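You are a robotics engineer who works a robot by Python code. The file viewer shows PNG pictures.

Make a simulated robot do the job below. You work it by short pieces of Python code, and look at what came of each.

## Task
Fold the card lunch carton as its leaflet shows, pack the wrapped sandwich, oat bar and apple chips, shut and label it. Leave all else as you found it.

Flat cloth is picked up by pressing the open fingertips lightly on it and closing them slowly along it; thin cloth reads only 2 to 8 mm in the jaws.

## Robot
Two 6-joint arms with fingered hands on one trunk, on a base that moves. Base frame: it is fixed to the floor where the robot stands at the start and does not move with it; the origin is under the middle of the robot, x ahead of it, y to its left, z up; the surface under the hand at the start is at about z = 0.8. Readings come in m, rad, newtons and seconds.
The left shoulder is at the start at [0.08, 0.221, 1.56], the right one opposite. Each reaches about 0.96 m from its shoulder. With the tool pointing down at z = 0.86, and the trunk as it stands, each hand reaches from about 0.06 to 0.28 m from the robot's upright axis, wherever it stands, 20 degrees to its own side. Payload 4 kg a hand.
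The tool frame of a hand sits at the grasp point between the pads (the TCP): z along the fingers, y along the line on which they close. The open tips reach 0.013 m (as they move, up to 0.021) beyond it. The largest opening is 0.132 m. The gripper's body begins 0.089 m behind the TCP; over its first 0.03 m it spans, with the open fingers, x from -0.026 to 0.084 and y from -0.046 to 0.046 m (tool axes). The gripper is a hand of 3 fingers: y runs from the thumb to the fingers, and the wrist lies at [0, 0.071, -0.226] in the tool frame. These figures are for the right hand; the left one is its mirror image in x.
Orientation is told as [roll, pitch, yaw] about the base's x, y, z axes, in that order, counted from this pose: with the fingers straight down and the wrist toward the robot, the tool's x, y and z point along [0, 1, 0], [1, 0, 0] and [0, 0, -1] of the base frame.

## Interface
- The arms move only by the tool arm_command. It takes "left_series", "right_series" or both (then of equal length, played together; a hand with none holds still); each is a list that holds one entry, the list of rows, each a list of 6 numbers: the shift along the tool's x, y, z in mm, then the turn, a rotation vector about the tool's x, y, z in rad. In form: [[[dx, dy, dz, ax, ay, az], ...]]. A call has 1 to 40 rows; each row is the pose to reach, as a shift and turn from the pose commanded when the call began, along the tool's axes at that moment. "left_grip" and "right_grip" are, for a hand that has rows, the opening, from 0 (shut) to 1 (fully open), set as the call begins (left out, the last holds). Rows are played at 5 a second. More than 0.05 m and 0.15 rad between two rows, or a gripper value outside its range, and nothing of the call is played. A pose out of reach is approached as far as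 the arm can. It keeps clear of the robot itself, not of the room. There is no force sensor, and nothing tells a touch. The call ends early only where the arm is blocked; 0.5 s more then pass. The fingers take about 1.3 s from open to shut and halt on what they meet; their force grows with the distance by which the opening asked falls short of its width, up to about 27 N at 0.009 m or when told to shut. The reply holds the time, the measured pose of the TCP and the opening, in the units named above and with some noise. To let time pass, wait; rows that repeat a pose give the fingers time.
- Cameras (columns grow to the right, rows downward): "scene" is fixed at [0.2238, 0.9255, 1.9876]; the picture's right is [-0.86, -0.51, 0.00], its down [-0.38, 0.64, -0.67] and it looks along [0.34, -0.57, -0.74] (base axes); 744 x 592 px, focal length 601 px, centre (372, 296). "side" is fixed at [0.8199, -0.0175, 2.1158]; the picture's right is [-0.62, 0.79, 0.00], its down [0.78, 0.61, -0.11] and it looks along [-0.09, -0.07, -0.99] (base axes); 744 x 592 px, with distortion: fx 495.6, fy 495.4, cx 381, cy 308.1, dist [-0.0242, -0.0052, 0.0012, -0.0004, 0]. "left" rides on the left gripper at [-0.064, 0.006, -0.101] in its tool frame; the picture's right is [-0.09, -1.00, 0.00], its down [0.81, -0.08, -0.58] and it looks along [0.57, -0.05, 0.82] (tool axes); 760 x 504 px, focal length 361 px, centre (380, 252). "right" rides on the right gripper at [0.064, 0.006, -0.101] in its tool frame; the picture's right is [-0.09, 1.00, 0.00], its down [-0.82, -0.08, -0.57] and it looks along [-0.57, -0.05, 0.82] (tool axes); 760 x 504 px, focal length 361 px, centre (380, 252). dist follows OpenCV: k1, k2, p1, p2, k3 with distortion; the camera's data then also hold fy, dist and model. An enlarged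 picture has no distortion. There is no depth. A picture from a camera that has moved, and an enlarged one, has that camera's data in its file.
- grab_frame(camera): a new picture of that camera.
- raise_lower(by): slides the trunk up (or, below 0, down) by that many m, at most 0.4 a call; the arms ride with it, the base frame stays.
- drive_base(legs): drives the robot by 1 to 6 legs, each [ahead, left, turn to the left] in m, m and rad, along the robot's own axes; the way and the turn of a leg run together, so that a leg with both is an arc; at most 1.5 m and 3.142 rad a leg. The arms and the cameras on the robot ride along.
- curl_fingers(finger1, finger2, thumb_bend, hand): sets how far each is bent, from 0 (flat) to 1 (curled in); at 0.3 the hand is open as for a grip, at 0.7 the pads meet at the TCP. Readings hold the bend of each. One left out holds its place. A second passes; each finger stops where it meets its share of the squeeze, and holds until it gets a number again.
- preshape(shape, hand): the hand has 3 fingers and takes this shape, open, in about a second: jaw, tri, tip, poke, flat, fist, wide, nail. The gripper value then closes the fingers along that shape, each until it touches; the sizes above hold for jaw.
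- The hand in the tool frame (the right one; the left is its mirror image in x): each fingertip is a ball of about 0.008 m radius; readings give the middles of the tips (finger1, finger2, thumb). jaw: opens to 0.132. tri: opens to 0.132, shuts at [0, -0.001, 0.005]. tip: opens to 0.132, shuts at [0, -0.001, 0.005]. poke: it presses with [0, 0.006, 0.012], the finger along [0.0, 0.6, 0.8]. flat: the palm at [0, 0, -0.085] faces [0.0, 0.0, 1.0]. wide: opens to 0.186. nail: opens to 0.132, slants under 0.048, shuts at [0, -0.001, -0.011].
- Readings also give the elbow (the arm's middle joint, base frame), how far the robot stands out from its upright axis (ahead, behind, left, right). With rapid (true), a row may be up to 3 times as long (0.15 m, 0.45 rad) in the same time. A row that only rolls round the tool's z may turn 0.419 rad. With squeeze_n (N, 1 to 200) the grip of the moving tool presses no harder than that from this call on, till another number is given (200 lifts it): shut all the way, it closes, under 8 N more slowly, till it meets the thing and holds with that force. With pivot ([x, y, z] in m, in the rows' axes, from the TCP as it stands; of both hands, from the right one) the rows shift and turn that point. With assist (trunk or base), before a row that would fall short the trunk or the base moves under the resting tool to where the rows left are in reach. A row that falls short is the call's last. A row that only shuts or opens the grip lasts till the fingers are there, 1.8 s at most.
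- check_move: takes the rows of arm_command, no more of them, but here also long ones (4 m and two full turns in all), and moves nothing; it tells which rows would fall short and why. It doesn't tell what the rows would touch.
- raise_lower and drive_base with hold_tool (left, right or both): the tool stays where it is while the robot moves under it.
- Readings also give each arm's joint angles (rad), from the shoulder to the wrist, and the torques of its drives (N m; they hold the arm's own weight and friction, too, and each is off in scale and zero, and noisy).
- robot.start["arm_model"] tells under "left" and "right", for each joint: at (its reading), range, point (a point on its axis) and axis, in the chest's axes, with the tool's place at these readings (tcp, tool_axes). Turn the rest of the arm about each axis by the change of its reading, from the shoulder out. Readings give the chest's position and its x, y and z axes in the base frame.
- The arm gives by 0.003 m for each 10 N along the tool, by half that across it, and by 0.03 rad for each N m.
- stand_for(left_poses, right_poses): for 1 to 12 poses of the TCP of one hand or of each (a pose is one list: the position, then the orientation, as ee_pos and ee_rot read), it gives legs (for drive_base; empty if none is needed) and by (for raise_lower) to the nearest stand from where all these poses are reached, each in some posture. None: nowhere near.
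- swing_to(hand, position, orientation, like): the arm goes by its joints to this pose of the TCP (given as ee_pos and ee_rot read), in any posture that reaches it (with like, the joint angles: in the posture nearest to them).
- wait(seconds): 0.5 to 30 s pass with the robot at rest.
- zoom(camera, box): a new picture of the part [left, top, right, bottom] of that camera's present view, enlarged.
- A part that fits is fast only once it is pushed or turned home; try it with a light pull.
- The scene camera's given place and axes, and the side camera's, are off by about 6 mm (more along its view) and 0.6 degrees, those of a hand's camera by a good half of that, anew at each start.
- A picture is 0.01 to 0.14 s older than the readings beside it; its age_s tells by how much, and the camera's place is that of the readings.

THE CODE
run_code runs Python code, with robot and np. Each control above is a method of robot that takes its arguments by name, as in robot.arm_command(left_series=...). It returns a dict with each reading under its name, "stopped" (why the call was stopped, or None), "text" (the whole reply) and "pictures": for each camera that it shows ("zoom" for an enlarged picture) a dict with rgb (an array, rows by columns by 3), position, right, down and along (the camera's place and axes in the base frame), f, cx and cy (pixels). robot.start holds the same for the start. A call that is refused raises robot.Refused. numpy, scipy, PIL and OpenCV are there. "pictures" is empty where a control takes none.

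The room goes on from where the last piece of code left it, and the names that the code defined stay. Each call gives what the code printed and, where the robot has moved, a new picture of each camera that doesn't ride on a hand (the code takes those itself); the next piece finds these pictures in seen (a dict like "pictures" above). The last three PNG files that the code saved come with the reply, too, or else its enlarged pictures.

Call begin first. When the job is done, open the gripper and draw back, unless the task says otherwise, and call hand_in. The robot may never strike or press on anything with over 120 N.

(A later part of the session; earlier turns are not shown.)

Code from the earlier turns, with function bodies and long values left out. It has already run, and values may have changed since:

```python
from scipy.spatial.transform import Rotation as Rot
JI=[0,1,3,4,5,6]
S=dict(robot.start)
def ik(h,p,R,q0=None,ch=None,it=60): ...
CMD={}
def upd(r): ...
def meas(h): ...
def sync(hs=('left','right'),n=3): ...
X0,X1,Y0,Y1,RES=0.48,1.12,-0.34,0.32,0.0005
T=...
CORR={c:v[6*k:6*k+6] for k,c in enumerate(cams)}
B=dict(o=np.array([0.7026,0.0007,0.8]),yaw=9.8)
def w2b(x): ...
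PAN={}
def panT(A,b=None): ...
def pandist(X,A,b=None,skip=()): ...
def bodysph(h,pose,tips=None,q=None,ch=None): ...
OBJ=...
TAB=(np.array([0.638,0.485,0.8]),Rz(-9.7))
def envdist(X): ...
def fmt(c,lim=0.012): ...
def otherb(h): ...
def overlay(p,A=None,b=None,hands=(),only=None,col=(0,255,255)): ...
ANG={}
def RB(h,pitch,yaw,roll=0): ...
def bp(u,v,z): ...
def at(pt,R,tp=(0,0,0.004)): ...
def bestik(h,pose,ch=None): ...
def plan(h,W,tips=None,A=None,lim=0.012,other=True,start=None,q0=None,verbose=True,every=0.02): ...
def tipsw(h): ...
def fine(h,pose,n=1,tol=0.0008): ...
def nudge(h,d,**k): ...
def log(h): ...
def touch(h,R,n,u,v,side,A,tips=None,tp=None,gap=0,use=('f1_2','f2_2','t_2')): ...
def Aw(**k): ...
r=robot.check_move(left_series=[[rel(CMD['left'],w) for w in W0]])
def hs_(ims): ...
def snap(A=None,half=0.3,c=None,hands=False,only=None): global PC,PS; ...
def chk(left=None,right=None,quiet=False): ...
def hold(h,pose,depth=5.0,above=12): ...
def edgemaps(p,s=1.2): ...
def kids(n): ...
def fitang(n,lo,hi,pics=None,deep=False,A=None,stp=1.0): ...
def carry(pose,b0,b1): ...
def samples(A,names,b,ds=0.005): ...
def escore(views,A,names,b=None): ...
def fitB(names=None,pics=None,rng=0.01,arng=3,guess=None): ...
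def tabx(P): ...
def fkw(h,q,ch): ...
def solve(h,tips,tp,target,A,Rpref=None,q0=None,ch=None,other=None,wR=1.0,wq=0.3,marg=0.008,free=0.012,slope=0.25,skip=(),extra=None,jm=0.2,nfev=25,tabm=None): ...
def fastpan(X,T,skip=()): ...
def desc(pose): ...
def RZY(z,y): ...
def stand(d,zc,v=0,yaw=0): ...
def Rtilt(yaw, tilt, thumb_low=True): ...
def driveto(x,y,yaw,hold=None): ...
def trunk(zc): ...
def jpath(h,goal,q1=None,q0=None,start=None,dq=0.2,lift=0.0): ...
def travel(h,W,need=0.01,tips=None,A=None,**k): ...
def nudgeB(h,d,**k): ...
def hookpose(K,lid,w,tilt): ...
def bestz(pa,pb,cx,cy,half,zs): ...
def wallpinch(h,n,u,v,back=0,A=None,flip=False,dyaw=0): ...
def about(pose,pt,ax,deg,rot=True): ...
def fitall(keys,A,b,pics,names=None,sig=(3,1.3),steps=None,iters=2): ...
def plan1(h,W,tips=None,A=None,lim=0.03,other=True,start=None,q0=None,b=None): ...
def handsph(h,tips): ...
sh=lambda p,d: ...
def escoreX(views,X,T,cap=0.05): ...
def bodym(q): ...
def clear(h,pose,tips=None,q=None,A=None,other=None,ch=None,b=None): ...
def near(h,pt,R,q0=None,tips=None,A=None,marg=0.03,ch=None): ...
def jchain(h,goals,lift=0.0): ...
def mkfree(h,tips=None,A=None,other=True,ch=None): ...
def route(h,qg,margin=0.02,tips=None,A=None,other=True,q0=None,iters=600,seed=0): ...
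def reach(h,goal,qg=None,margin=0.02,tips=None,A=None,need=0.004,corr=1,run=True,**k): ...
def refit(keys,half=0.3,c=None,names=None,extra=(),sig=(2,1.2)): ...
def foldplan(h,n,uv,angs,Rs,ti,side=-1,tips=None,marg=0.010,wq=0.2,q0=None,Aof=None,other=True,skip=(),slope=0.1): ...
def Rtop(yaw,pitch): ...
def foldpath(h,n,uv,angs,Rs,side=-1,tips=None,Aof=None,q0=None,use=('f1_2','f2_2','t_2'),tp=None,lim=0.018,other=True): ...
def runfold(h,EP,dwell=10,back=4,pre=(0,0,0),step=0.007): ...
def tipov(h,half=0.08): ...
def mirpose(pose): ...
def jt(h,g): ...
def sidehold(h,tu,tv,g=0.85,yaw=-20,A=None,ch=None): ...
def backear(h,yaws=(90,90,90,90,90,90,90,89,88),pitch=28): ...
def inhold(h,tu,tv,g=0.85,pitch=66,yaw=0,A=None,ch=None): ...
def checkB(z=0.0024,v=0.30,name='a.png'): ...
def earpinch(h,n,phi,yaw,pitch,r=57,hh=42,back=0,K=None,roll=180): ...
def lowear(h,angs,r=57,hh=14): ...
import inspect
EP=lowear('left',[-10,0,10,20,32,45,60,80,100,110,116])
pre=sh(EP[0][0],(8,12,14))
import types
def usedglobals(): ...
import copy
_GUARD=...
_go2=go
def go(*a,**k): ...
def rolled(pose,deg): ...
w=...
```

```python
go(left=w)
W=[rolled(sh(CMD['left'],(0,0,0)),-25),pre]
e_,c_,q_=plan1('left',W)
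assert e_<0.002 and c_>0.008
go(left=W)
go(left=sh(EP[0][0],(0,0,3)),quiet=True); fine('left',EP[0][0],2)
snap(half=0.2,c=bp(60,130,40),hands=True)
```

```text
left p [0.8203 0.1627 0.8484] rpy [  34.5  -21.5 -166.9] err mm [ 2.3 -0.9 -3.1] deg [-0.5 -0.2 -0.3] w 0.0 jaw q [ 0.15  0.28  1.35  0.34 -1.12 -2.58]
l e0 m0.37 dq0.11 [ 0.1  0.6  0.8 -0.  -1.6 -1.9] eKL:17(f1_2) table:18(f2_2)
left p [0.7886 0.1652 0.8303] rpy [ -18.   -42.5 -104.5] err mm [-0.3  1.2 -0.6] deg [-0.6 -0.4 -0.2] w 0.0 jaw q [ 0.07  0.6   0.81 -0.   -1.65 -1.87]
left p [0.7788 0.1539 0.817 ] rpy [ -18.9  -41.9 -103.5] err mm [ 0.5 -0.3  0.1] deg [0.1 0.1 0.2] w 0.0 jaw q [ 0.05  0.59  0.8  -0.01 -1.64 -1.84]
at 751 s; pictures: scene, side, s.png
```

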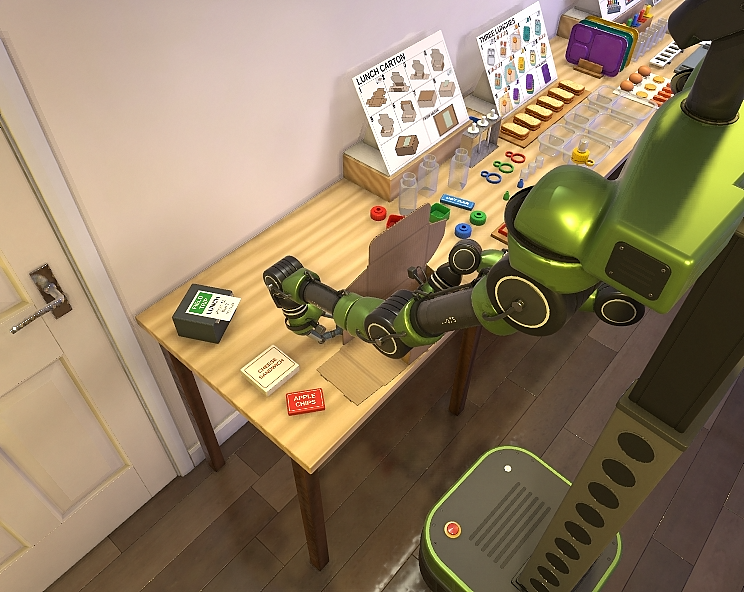

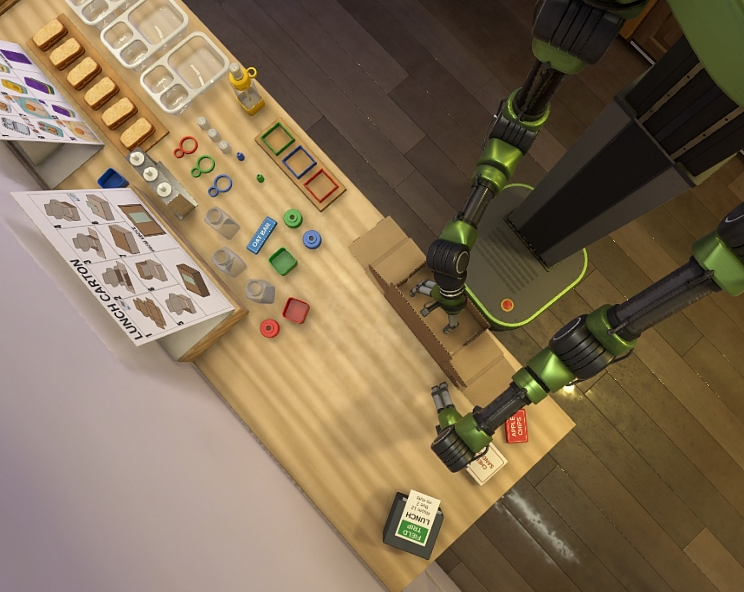

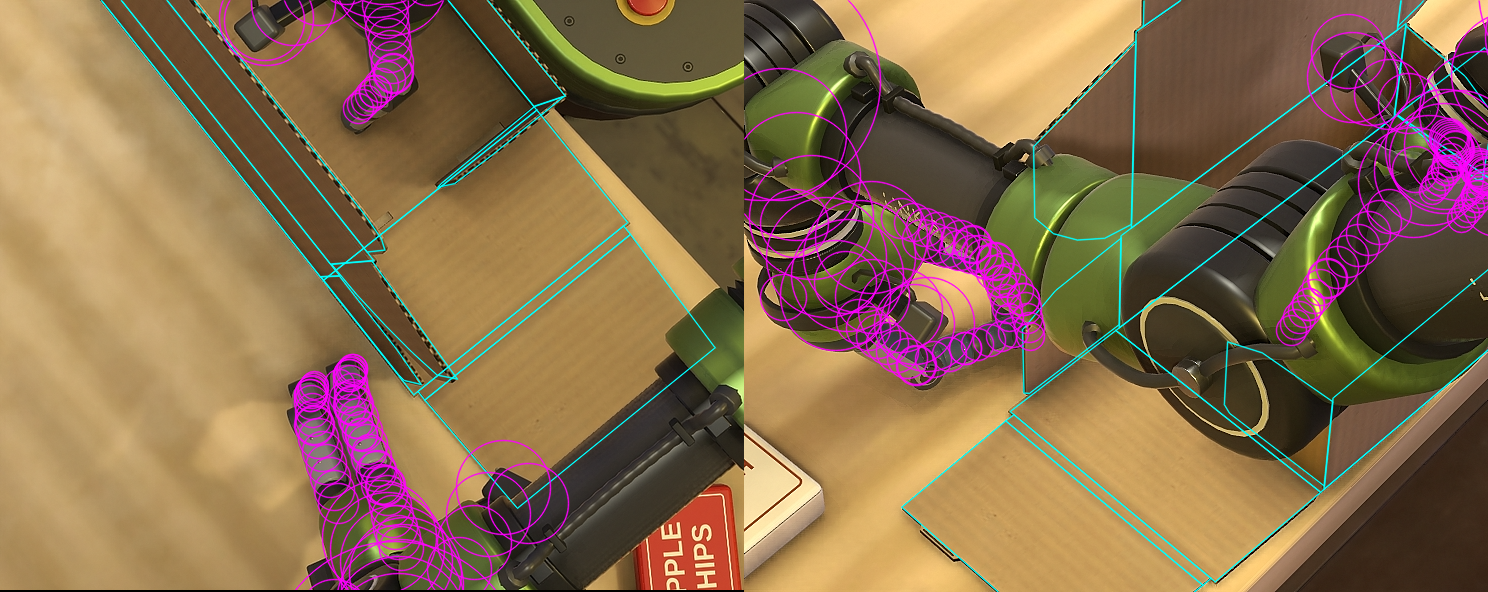

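```python
go(left=[a[0] for a in EP[1:5]],step=0.005)
snap(Aw(eKL=32))
print(fitang('K',80,110,deep=True,A=Aw(eKL=32))); log('right')
```

```text
left p [0.7384 0.1695 0.816 ] rpy [ -15.2  -44.3 -103.6] err mm [-1.  -0.6 -0.1] deg [0.1 0.  0.2] w 0.0 jaw q [ 0.09  0.39  1.12  0.04 -1.71 -1.84]
K = 91.0 score 19.96 next 10.05
91.0
cmd z 9.4 meas 17.3 tips [[13.4, -74.0, 16.5], [-8.8, -75.0, 10.6], [3.3, 54.9, 12.1]] tq [-0.05  0.92 -0.59 -0.71 -0.95  0.23]
at 753 s; pictures: scene, side, s.png
```

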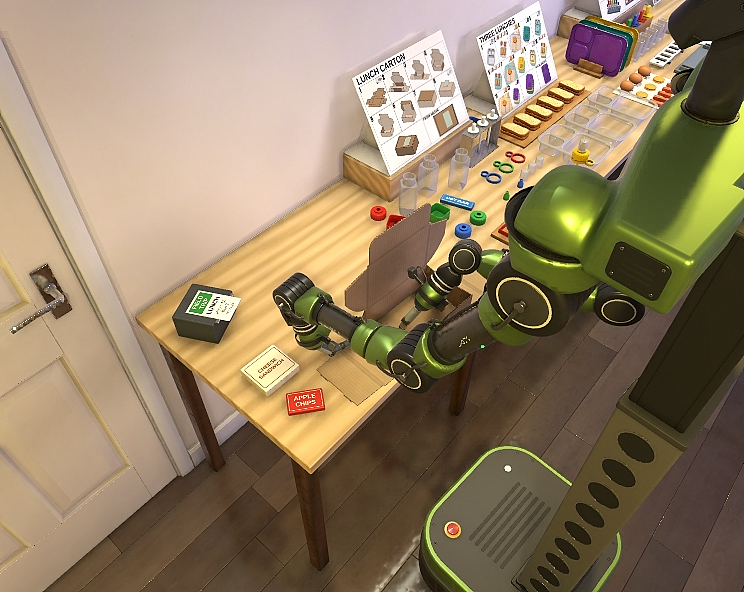

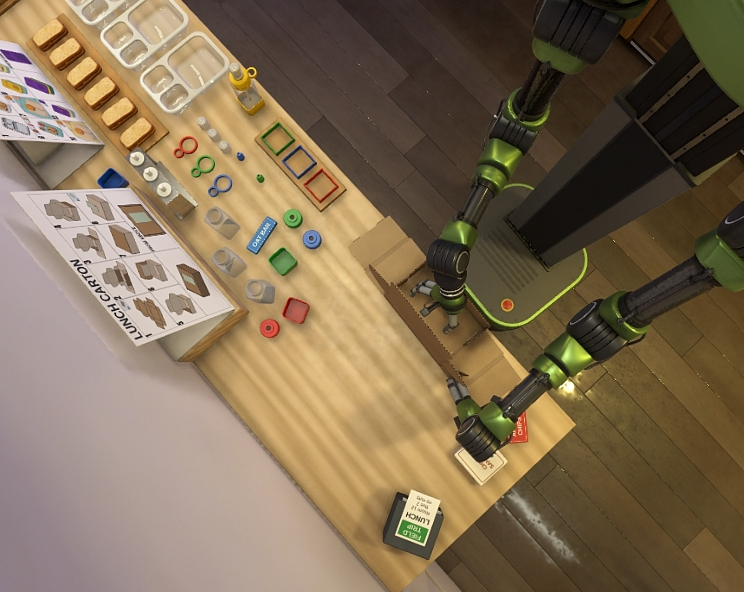

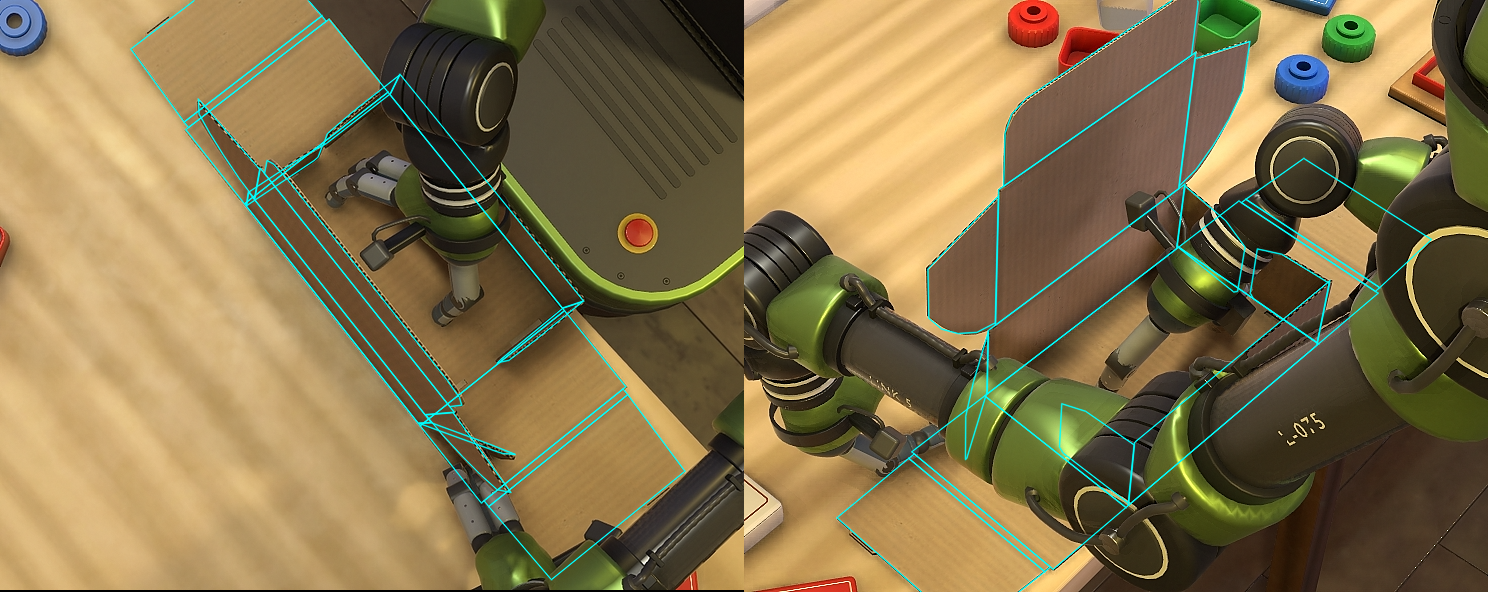

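```python
go(left=[a[0] for a in EP[5:10]],step=0.005)
upd(robot.wait(seconds=10))
go(left=[a[0] for a in EP[6:9]][::-1],step=0.008)
ANG['eKL']=91
snap(half=0.12,c=bp(0,115,40))
```

```text
left p [0.6859 0.1233 0.8307] rpy [   1.1  -54.3 -103.2] err mm [ 0.5 -0.6  2.9] deg [-0.2  0.2  0.3] w 0.0 jaw q [ 0.07  0.07  1.54  0.25 -1.61 -1.61]
left p [0.7092 0.1618 0.8205] rpy [  -7.8  -50.3 -103.5] err mm [-1.1 -0.3 -0.4] deg [-0.3  0.1  0.2] w 0.0 jaw q [ 0.12  0.22  1.35  0.16 -1.7  -1.78]
at 769 s; pictures: scene, side, s.png
```

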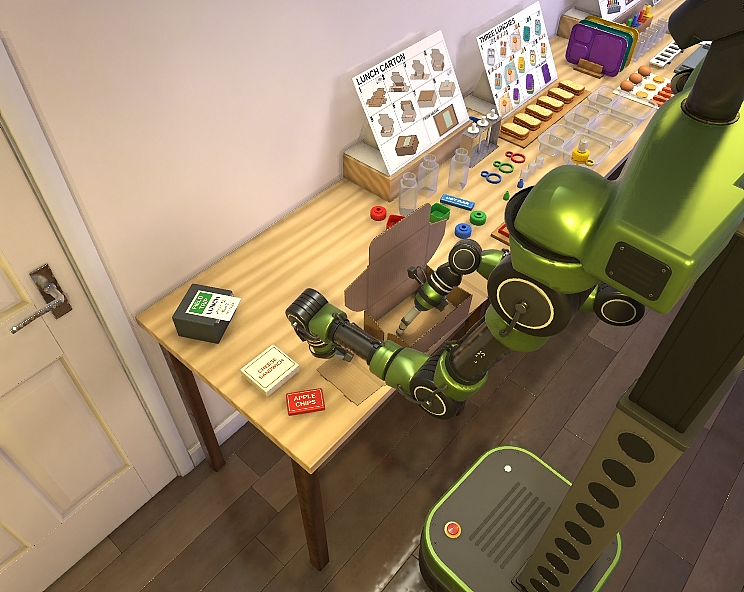

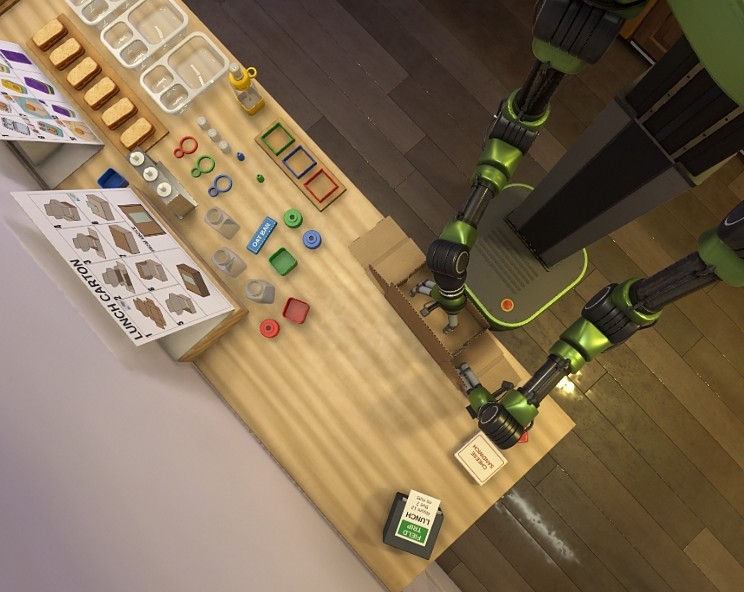

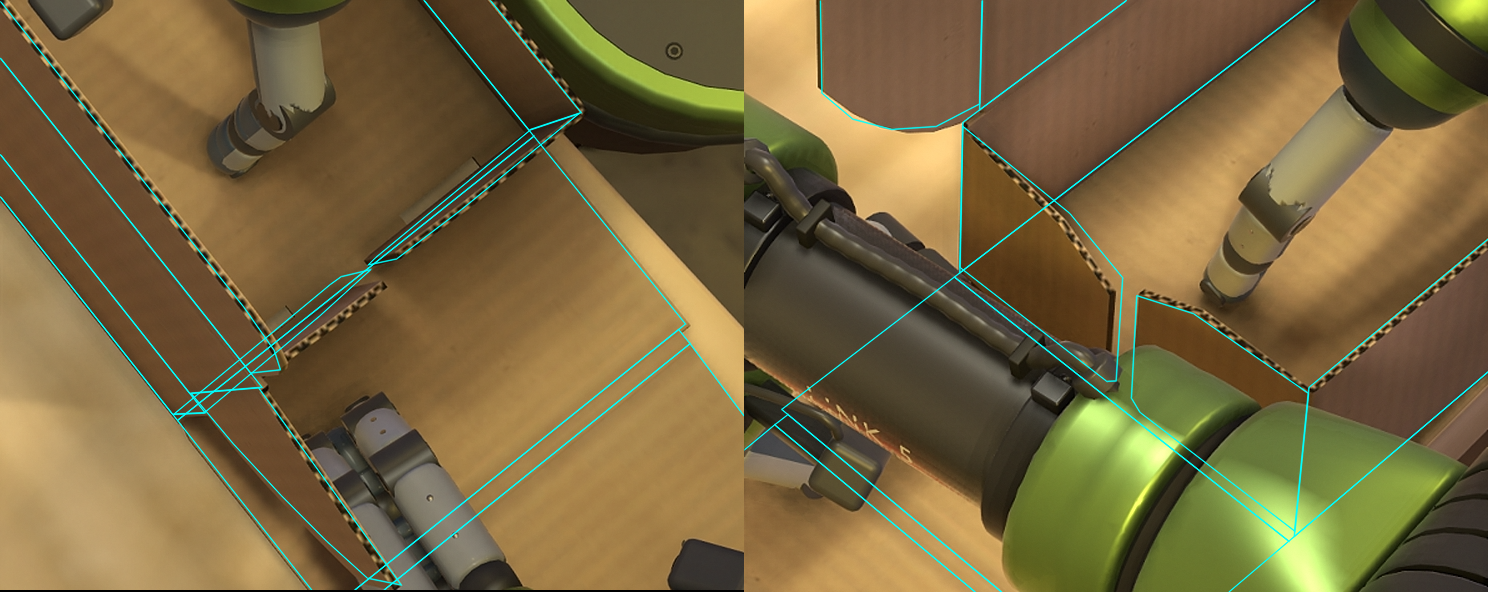

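```python
go(left=[a[0] for a in EP[7:11]],step=0.006)
upd(robot.wait(seconds=10))
go(left=[a[0] for a in EP[6:10]][::-1],step=0.008)
snap(half=0.12,c=bp(0,115,40))
```

```text
left p [0.6841 0.1189 0.8295] rpy [   2.1  -53.9 -103.2] err mm [-0.6 -0.6  1.7] deg [0.1 0.1 0.4] w 0.0 jaw q [ 0.05  0.06  1.55  0.24 -1.6  -1.59]
left p [0.7106 0.1613 0.8232] rpy [  -7.6  -49.8 -103.5] err mm [ 0.3 -0.8  2.3] deg [ 0.1 -0.1  0.4] w 0.0 jaw q [ 0.12  0.22  1.35  0.16 -1.7  -1.78]
at 784 s; pictures: scene, side, s.png
```

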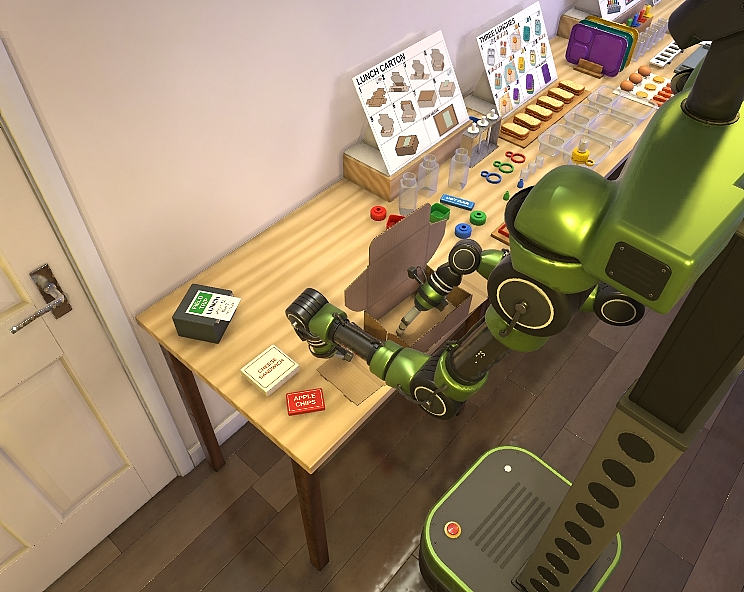

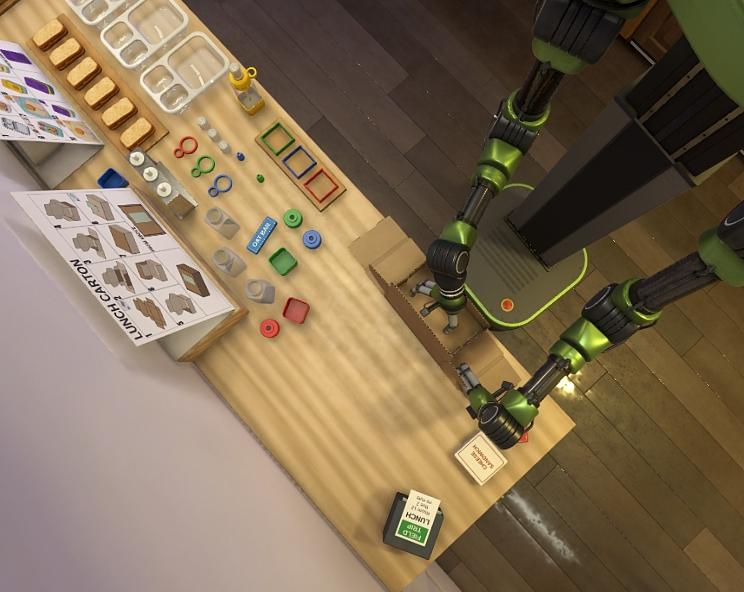

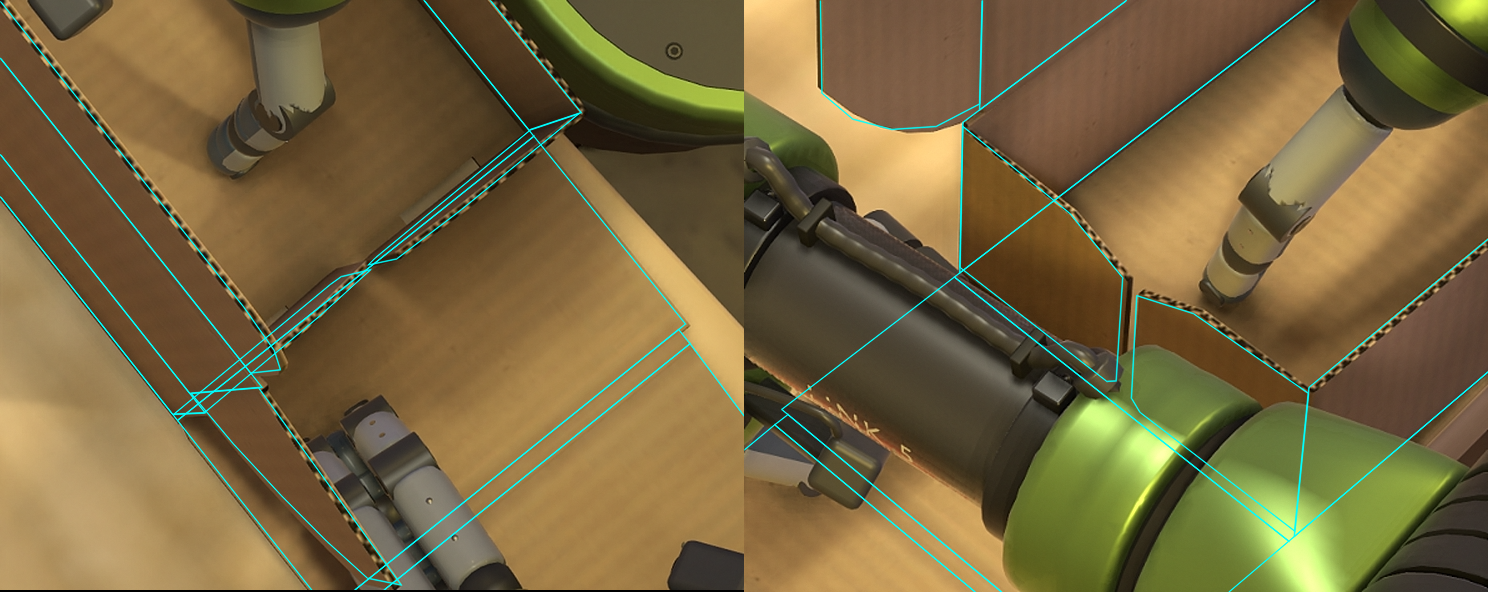

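```python
ANG['eKL']=92
print(PAN['wL']); print(tabx(B['o']), [round(tabx(bp(u,v,0))*1000) for u,v in[(-71,280),(-77,197),(-77,0),(-77,-197),(-71,-280)]])
X,r,l=bodysph('left',(np.zeros(3),np.eye(3)),jt('left',0.55))
for n in dict.fromkeys(l):
    k=np.array(l)==n; print(n,np.round(X[k][[0,-1]]*1000).tolist(),np.round(r[k][[0,-1]]*1000,1))
print(stand(0.5,1.4)); 
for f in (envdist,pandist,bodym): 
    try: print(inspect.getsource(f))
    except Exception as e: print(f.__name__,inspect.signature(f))
print(TAB, OBJ.keys())
```

```text
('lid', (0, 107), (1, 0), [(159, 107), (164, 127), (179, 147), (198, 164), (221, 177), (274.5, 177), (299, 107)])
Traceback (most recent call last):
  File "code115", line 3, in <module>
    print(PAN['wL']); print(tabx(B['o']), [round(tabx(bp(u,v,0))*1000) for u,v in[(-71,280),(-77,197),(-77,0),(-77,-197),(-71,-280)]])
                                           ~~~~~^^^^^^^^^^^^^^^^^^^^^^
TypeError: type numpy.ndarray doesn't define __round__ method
at 784 s; pictures: none, as the robot has not moved
```

```python
print([np.round(tabx(bp(u,v,0))*1000) for u,v in[(0,0),(-71,280),(-77,197),(-77,0),(-77,-197),(-71,-280)]])
X,r,l=bodysph('left',(np.zeros(3),np.eye(3)),jt('left',0.55))
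for n in dict.fromkeys(l):
    k=np.array(l)==n; print(n,np.round(X[k][[0,-1]]*1000).tolist(),np.round(r[k][[0,-1]]*1000,1))
print(stand(0.5,1.4)); 
print(TAB, OBJ)
```

```text
[array([75.]), array([24.]), array([13.]), array([-1.]), array([-15.]), array([-15.])]
f1_0 [[-12.0, 31.0, -97.0], [-12.0, 56.0, -53.0]] [10.5 10.5]
f1_1 [[-12.0, 56.0, -53.0], [-12.0, 56.0, -19.0]] [10.  9.]
f1_2 [[-12.0, 56.0, -19.0], [-12.0, 45.0, 5.0]] [9. 8.]
f2_0 [[12.0, 31.0, -97.0], [12.0, 56.0, -53.0]] [10.5 10.5]
f2_1 [[12.0, 56.0, -53.0], [12.0, 56.0, -19.0]] [10.  9.]
f2_2 [[12.0, 56.0, -19.0], [12.0, 45.0, 5.0]] [9. 8.]
t_0 [[0.0, -26.0, -95.0], [0.0, -58.0, -54.0]] [12. 11.]
t_1 [[0.0, -58.0, -54.0], [0.0, -51.0, -25.0]] [10.5  9. ]
t_2 [[0.0, -51.0, -25.0], [0.0, -45.0, 4.0]] [9.  8.5]
palm [[0.0, -17.0, -117.0], [0.0, -28.0, -145.0]] [29. 12.]
neck [[0.0, 0.0, -135.0], [0.0, 50.0, -200.0]] [31. 33.]
cam [[-30.0, 0.0, -140.0], [-75.0, 6.0, -125.0]] [16. 20.]
wrist [[0.0, 71.0, -226.0], [0.0, 71.0, -226.0]] [58. 58.]
tag [[38.0, 0.0, -135.0], [38.0, 0.0, -135.0]] [18. 18.]
(array([0.1489533 , 0.13647707, 1.4       ]), array([[ 0.97130114,  0.2378531 ,  0.        ],
       [-0.2378531 ,  0.97130114, -0.        ],
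       [-0.        ,  0.        ,  1.        ]]))
(array([0.638, 0.485, 0.8  ]), array([[ 0.98570347,  0.16848938,  0.        ],
       [-0.16848938,  0.98570347, -0.        ],
       [-0.        ,  0.        ,  1.        ]])) {'redcup': (0.856, -0.272, 14, 0.03, 0.03, 0.845), 'redcap': (0.934, -0.297, 0, 0.025, 0.025, 0.84), 'greencup': (0.775, -0.381, -5, 0.031, 0.031, 0.845), 'bluecap': (0.68, -0.359, 0, 0.025, 0.025, 0.84), 'greencap': (0.668, -0.435, 0, 0.025, 0.025, 0.84), 'bot1': (0.872, -0.362, 20, 0.03, 0.03, 0.95), 'bot2': (0.865, -0.48, 0, 0.03, 0.03, 0.95), 'bot3': (0.795, -0.562, 0, 0.03, 0.03, 0.95), 'tray': (0.535, -0.525, -10, 0.05, 0.145, 0.83), 'stand': (1.03, -0.6, -10, 0.13, 0.22, 1.15), 'disp': (1.09, 0.295, 18, 0.065, 0.065, 0.92), 'sand': (0.857, 0.337, -10.5, 0.046, 0.052, 0.824), 'chips': (0.738, 0.362, 42, 0.042, 0.028, 0.815), 'oat': (0.755, -0.474, 6.5, 0.052, 0.018, 0.815)}
at 784 s; pictures: none, as the robot has not moved
```

```python
def asym(h,yf=63.5,yt=-9.0): 
    sx=1 if h=='right' else -1
    return [[sx*0.012,yf/1000,0.0055],[-sx*0.012,yf/1000,0.0055],[0,yt/1000,0.004]]
def Rsw(h,al,psi):
    s=1 if h=='left' else -1; a=np.radians(al); p=np.radians(psi)
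    y=np.array([0,-s*np.sin(a),np.cos(a)]); z=np.array([0,-s*np.cos(a),-np.sin(a)])*np.cos(p)+np.array([np.sin(p),0,0])
    return RZY(z,y)
FING=('f1_1','f2_1','f1_2','f2_2')
def Aside(h,th,phi=0):
    n='L' if h=='left' else 'R'; return Aw(**{'S'+n:th,'p'+n:phi/2,'i'+n:phi/2})
def lift1(h,th,u,r,al,psi,tips,gap=0):
    s=1 if h=='left' else -1; n='iL' if s>0 else 'iR'; A=Aside(h,th)
    return touch(h,Rsw(h,al,psi),n,u,s*(203.3+r),-1,A,tips=tips,tp=np.mean(tips[:2],0),use=FING,gap=gap),A
def rollpose(h,al,psi,zt,u,tips,gap=0.5):
    s=1 if h=='left' else -1; n='iL' if s>0 else 'iR'
    pose=at(bp(u,s*(118.5+8.5+gap),zt),Rsw(h,al,psi),tips[2])
    X,r,l=bodysph(h,pose,tips); k=np.isin(l,FING)
    best=None
    for phi in np.arange(0,181,1.0):
        Rp,t=panT(Aside(h,90,phi))[n]; d=((X[k]-t-Rp@np.array([0,s*0.24,0]))@(-Rp[:,2])-r[k]-0.0012)
        if d.min()>=0: best=phi; break
    if best is None: best=180
    c=Rp.T@(X[k][d.argmin()]-t); 
    return pose,Aside(h,90,best),best,abs(c[1])*1000-203.3
def sweep(h,ue,psi=22,zt=58,tips=None,uc=0):
    tips=tips or asym(h); out=[]
    for th,u,r,al in [(0,ue,42,0),(8,ue,44,0),(18,ue,46,0),(30,ue,50,0),(42,ue,54,0),(54,ue,56,0),(64,ue+25,54,0),(74,(ue+uc)/2+20,52,0),(83,uc,50,0)]:
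        p,A=lift1(h,th,u,r,al,psi,tips); out.append((p,A,'th%d'%th))
    for al in (0,10,20,30,40,50,60,70,80,88):
        p,A,phi,r=rollpose(h,al,psi,zt,uc,tips); out.append((p,A,'al%d phi%d r%.0f'%(al,phi,r)))
    return out
def evalpath(h,SW,tips,ch=None,other=None,verbose=True,lim=0.015,q0=None):
    q=q0; res=[]
    for p,A,t in SW:
        q,e,m=bestik(h,p,ch) if q is None else ik(h,*p,q,ch)
        res.append((e,m,bodym(q),q))
        if verbose: print(t,'e%.0f m%.2f'%(e*1000,m),np.round(w2b(p[0])*1000),np.round(q[JI],1),fmt(clear(h,p,tips,q,A,other,ch),lim))
    return res
Bold=copy.deepcopy(B)
Bnew={'o':B['o']-TAB[1][:,0]*(tabx(B['o'])[0]-0.042),'yaw':-9.7}
B.update(Bnew)
try:
    SW=sweep('left',-42-26)
    for d in (0.44,0.50,0.56):
        for zc in (1.30,1.36,1.42):
            res=evalpath('left',SW,asym('left'),stand(d,zc),verbose=False)
            print(d,zc,'e',np.round(max(x[0] for x in res)*1000),'m',np.round([x[1] for x in res][::2],2),'body',round(min(x[2] for x in res),3))
    evalpath('left',SW,asym('left'),stand(0.5,1.36))
finally: B.update(Bold)
```

```text
0.44 1.3 e 10.0 m [0.27 0.18 0.1  0.14 0.27 0.31 0.26 0.17 0.06 0.  ] body 0.037
0.44 1.36 e 0.0 m [0.42 0.31 0.22 0.26 0.38 0.44 0.44 0.37 0.23 0.1 ] body 0.031
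0.44 1.42 e 0.0 m [0.59 0.47 0.35 0.37 0.49 0.58 0.6  0.54 0.39 0.23] body 0.025
0.5 1.3 e 0.0 m [0.36 0.27 0.19 0.22 0.32 0.34 0.27 0.17 0.08 0.04] body 0.074
0.5 1.36 e 0.0 m [0.51 0.4  0.31 0.33 0.43 0.48 0.44 0.35 0.25 0.16] body 0.079
0.5 1.42 e 1284.0 m [0.18 0.   0.   0.   0.   0.   0.   0.   0.   0.  ] body 0.234
0.56 1.3 e 0.0 m [0.45 0.35 0.27 0.29 0.38 0.39 0.3  0.2  0.13 0.1 ] body 0.113
0.56 1.36 e 0.0 m [0.62 0.49 0.39 0.4  0.49 0.52 0.46 0.37 0.28 0.22] body 0.119
0.56 1.42 e 23.0 m [0.46 0.51 0.53 0.53 0.61 0.66 0.62 0.54 0.44 0.34] body 0.121
th0 e0 m0.51 [-70. 250. -75.] [ 0.7  0.1  1.   0.8 -1.5 -2.2] iL:-0(f2_1) table:7(f2_2)
th8 e0 m0.46 [-70. 253. -54.] [ 0.7  0.1  1.1  0.8 -1.6 -2.1] iL:1(f2_2) table:10(f2_2)
th18 e0 m0.40 [-70. 251. -32.] [ 0.7  0.   1.2  0.8 -1.6 -2. ] iL:2(f1_2)
th30 e0 m0.35 [-70. 246.  -4.] [ 0.7 -0.   1.3  0.8 -1.7 -2. ] iL:2(f1_2)
th42 e0 m0.31 [-70. 235.  22.] [ 0.7 -0.1  1.5  0.8 -1.7 -1.9] iL:3(f1_2)
th54 e0 m0.29 [-70. 216.  45.] [ 0.7 -0.1  1.6  0.8 -1.7 -1.8] iL:3(f1_2)
th64 e0 m0.33 [-45. 195.  58.] [ 0.6 -0.1  1.6  0.9 -1.7 -1.7] iL:-0(f1_2) table:15(t_0)
th74 e0 m0.39 [-16. 173.  67.] [ 0.5 -0.   1.6  0.9 -1.6 -1.6] iL:-0(f1_2) table:14(t_0)
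th83 e0 m0.43 [ -2. 152.  71.] [ 0.4 -0.   1.6  0.9 -1.6 -1.6] iL:-0(f1_2) SL:14(t_2)
al0 phi6 r43 e0 m0.48 [ -1. 131.  67.] [ 0.3 -0.1  1.6  0.9 -1.5 -1.6] iL:0(f1_2) SL:0(t_2) eFL:3(t_2) eKL:6(t_2) table:15(t_0)
al10 phi22 r41 e0 m0.48 [ -1. 130.  68.] [ 0.3 -0.1  1.7  0.7 -1.5 -1.5] iL:0(f1_2) SL:0(t_2) eFL:3(t_2) eKL:6(t_2)
al20 phi38 r41 e0 m0.46 [ -1. 128.  68.] [ 0.2 -0.1  1.8  0.5 -1.5 -1.4] iL:0(f1_2) SL:0(t_2) eFL:3(t_2) eKL:6(t_2)
al30 phi54 r42 e0 m0.44 [ -1. 126.  68.] [ 0.2 -0.1  1.9  0.3 -1.6 -1.4] iL:0(f1_2) SL:0(t_2) eFL:3(t_2) eKL:6(t_2)
al40 phi69 r44 e0 m0.40 [ -1. 125.  67.] [ 0.1 -0.1  2.   0.1 -1.6 -1.3] iL:0(f1_2) SL:0(t_2) eFL:3(t_2) eKL:6(t_2)
al50 phi83 r47 e0 m0.35 [ -1. 123.  67.] [-0.  -0.1  2.  -0.  -1.7 -1.3] iL:0(f1_2) SL:0(t_2) eFL:3(t_2) eKL:6(t_2)
al60 phi96 r51 e0 m0.30 [ -1. 122.  66.] [-0.2 -0.1  2.  -0.2 -1.7 -1.3] SL:0(t_2) iL:1(f1_2) eFL:3(t_2) eKL:6(t_2)
al70 phi107 r55 e0 m0.25 [ -1. 120.  65.] [-0.3 -0.   2.  -0.4 -1.8 -1.2] iL:0(f1_2) SL:0(t_2) eFL:3(t_2) eKL:6(t_2)
al80 phi118 r60 e0 m0.20 [ -1. 119.  63.] [-0.4 -0.   2.  -0.6 -1.8 -1.2] SL:0(t_2) iL:1(f1_2) eFL:3(t_2) eKL:6(t_2) pL:14(t_2)
al88 phi125 r64 e0 m0.16 [ -1. 119.  62.] [-0.5  0.   1.9 -0.8 -1.8 -1.2] iL:0(f1_2) SL:0(t_2) eFL:3(t_2) eKL:6(t_2) pL:12(t_2)
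at 784 s; pictures: none, as the robot has not moved
```

```python
W=[sh(CMD['left'],(-30,45,35)),sh(CMD['left'],(-110,90,70))]
e_,c_,q_=plan1('left',W); assert c_>0.005
go(left=W)
nudge('right',[0,0,25],quiet=True); sync('right',1)
ch=None
B.update(Bnew); ch=stand(0.52,1.39); B.update(Bold); print(ch[0])
driveto(ch[0][0]-0.0045,ch[0][1]+0.0008,-9.7,hold='both')
r=upd(robot.raise_lower(by=float(1.39-S['chest position'][2]),hold_tool='both')); print(r['stopped'],S['chest position']); sync(n=2)
snap()
```

```text
l e0 m0.03 dq0.04 [ 0.4  0.   1.8  0.1 -2.  -2. ] iL:13(t_0) SL:14(t_2) pL:14(t_1) table:15(t_0)
left p [0.6241 0.2759 0.8894] rpy [  -7.4  -49.8 -103.6] err mm [-0.7  0.2 -1.5] deg [ 0.1 -0.2  0.3] w 0.0 jaw q [ 0.4  -0.    1.83  0.13 -1.98 -2.02]
[0.08910306 0.11079468 1.39      ]
drive None [0.0926, 0.1133, -0.175]
None [0.0953, 0.1126, 1.391]
at 793 s; pictures: scene, side, s.png
```

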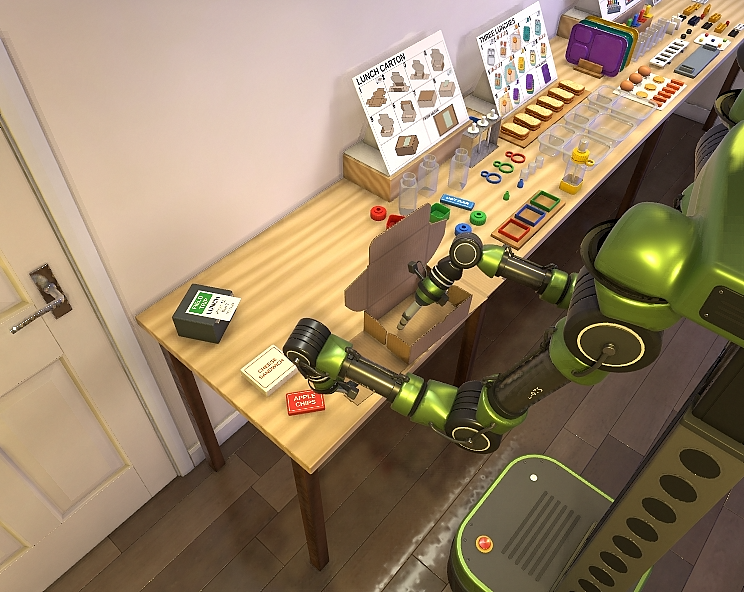

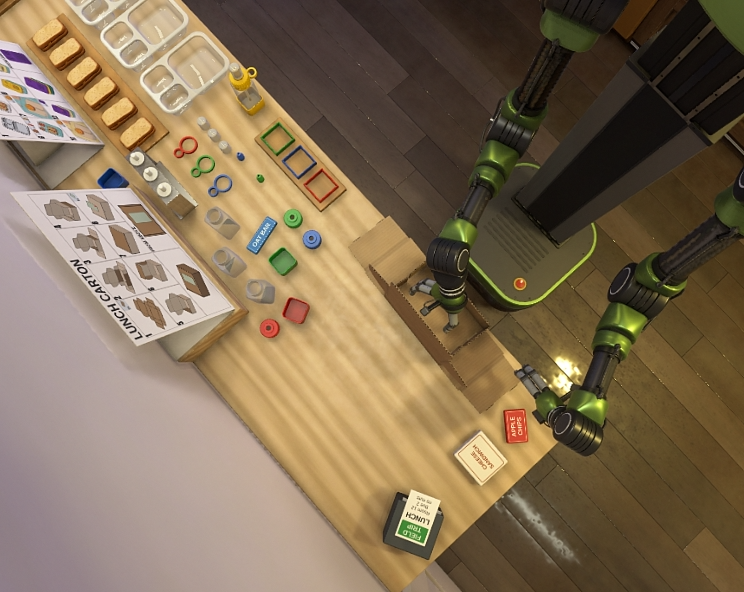

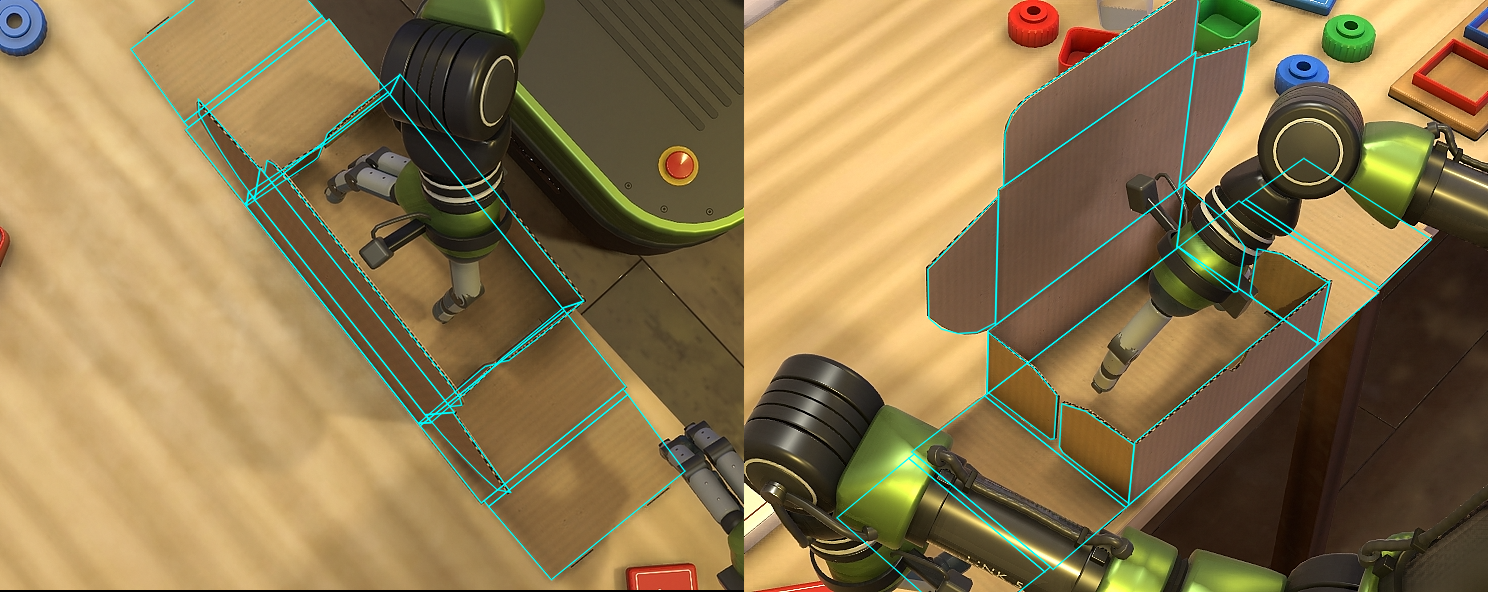

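```python
tp_=jt('right',0.85)
def wallgap(pose):
    X,r,l=bodysph('right',pose,tp_); Xb=w2b(X)*1000; l=np.array(l); k=Xb[:,2]<82
    d=Xb[:,0]-r*1000-(-75.8)
    return d[k&np.char.startswith(l,'t_')].min(), d[k&np.char.startswith(l,'f')].min()
for yw in (-8,-6,-5,-4,0,4,5,6,8):
    pose=at(bp(-45,0,20),RB('right',88,yw)); print(yw,np.round(wallgap(pose),1))
```

```text
-8 [26.  -1.8]
-6 [23.9  0.2]
-5 [22.9  1.2]
-4 [21.9  2.2]
0 [17.8  6.3]
4 [13.7 10.4]
5 [12.6 11.4]
6 [11.6 12.5]
8 [ 9.6 14.6]
at 793 s; pictures: none, as the robot has not moved
```

```python
D0=at(bp(-45,0,20),RB('right',88,5.5)); D1=at(bp(-57,0,20),RB('right',88,5.5)); D2=carry(D1,B,Bnew)
plan1('right',[sh(D0,(0,0,10)),D0,D1])
print(desc(D2)); q,e,m=ik('right',*D2,np.array(S['right_joint angles'])); print(q,e,m)
# left hand clear of the moved carton?
print(fmt(clear('left',CMD['left'],None,np.array(S['left_joint angles']),None,None,None,Bnew),0.05))
```

```text
r e0 m0.51 dq0.05 [-0.4  0.2  1.6  0.6 -1.5  1.9] F:0(t_0) base:9(f1_2) table:11(f1_2) lid:19(cam) eKR:25(f1_1) eFR:28(f2_1)
p[-90  -6  24] z[ 0.03  0.01 -1.  ] y[ 0.17 -0.99 -0.  ]
[-0.37908359  0.07877507  0.          1.6861253   0.65866771 -1.52230054
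  1.88397975] 6.490068924089865e-07 0.4848294632151908
at 793 s; pictures: none, as the robot has not moved
```

```python
go(right=[sh(D0,(0,0,10)),D0],step=0.012,quiet=True)
go(right=[D1,D2],step=0.005)
B.update(copy.deepcopy(Bnew))
go(right=at(bp(-30,0,28),RB('right',80,0)),step=0.01,quiet=True)
refit(['x','y','yaw'])
print(B,tabx(B['o']))
checkB()
```

```text
right p [0.5462 0.0313 0.8248] rpy [  2.   -0.2 -94.4] err mm [ 0.9 -1.5  0.8] deg [-0.2  0.  -0.2] w 0.1126 jaw q [-0.38  0.07  1.7   0.65 -1.52  1.89]
score 22.9 [0.61   0.0241 0.8   ] yaw -9.4 [0 0] {}
{'o': array([0.60999356, 0.0240947 , 0.8       ]), 'yaw': -9.389458103658546} [0.0500516]
at 798 s; pictures: scene, side, s.png, a.png
```

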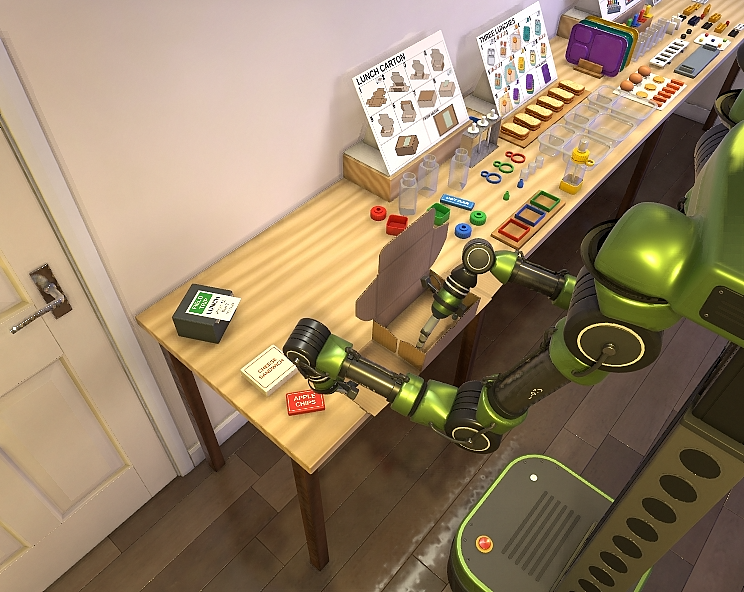

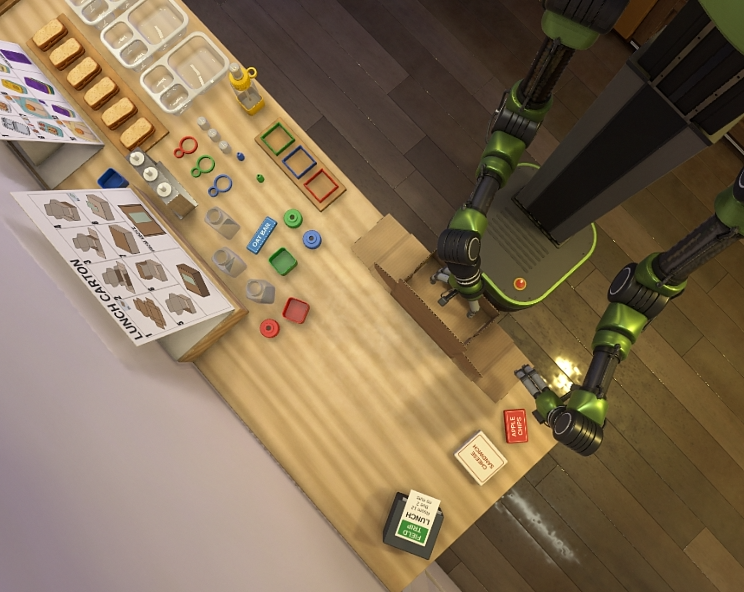

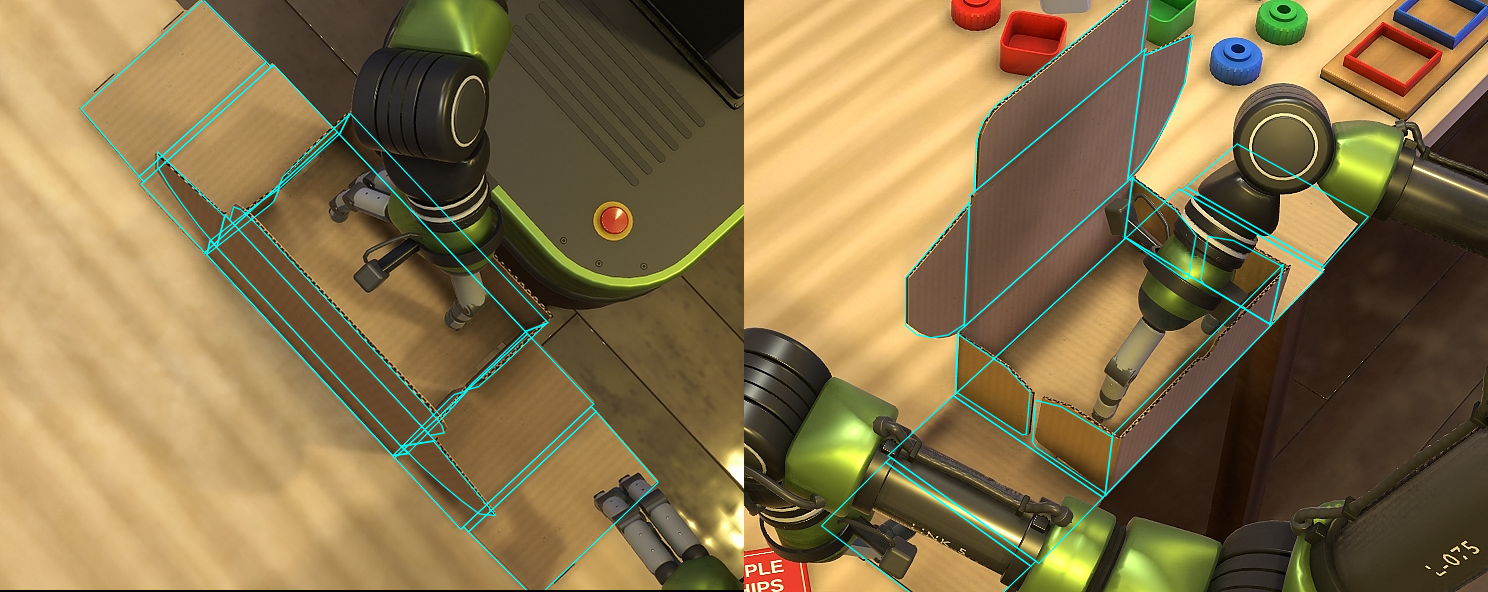

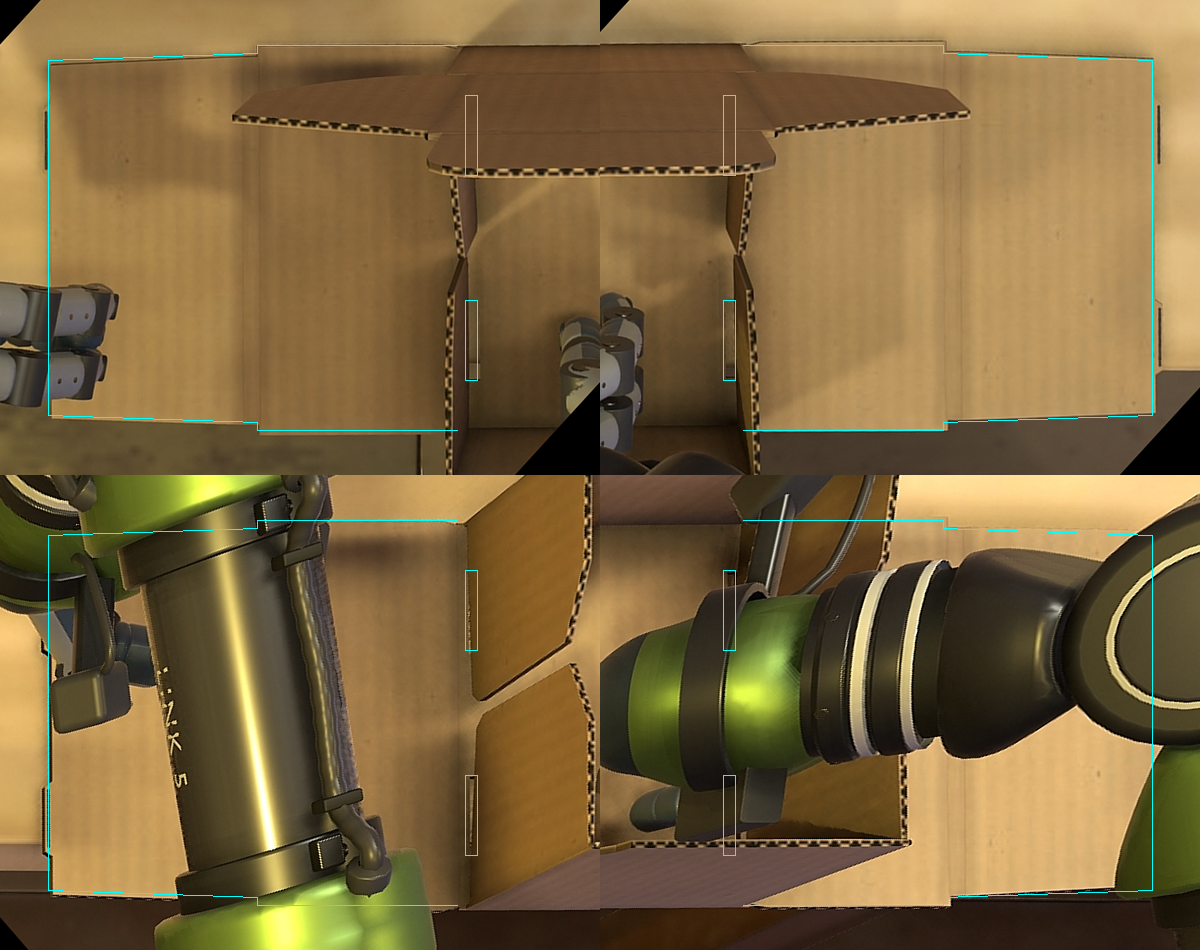

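```python
print(fitang('F',80,95,deep=True))
for yw in (4,5,6):
    pose=at(bp(-55,0,18),RB('right',100,yw)); print(yw,np.round(wallgap(pose),1))
D0=at(bp(-50,0,18),RB('right',100,5.3)); 
plan1('right',[D0])
```

```text
F = 84.0 score 10.78 next 9.65
84.0
4 [7.8 5.4]
5 [6.6 6.5]
6 [5.5 7.7]
r e0 m0.36 dq0.07 [-0.3  0.2  1.5  0.7 -1.6  2. ] base:5(f1_2) table:7(f1_2) lid:7(cam) F:8(f2_0) tuck:17(wrist) wR:30(wrist)
at 798 s; pictures: none, as the robot has not moved
```

```python
D0=at(bp(-54,0,18),RB('right',100,5.0)); D1=at(bp(-69,0,18),RB('right',100,4.7))
go(right=[at(bp(-45,0,22),RB('right',88,3)),D0],step=0.01,quiet=True)
go(right=D1,step=0.004)
B['o']=B['o']-TAB[1][:,0]*0.011
go(right=[at(bp(-45,0,22),RB('right',88,3)),at(bp(-15,0,32),RB('right',72,0))],step=0.01,quiet=True)
ANG['F']=86
refit(['x','y','yaw','F'])
print(B,tabx(B['o']))
checkB()
```

```text
right p [0.5417 0.0371 0.8214] rpy [-10.1   0.1 -94.4] err mm [-0.9  1.8 -0.5] deg [0.1 0.1 0.3] w 0.1126 jaw q [-0.36  0.18  1.54  0.72 -1.65  1.98]
score 22.6 [0.6055 0.0196 0.8   ] yaw -9.0 [0 0] {'F': np.float64(83.9)}
{'o': array([0.6054633 , 0.01959107, 0.8       ]), 'yaw': -9.043951711230998} [0.04634492]
at 803 s; pictures: scene, side, s.png, a.png
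```

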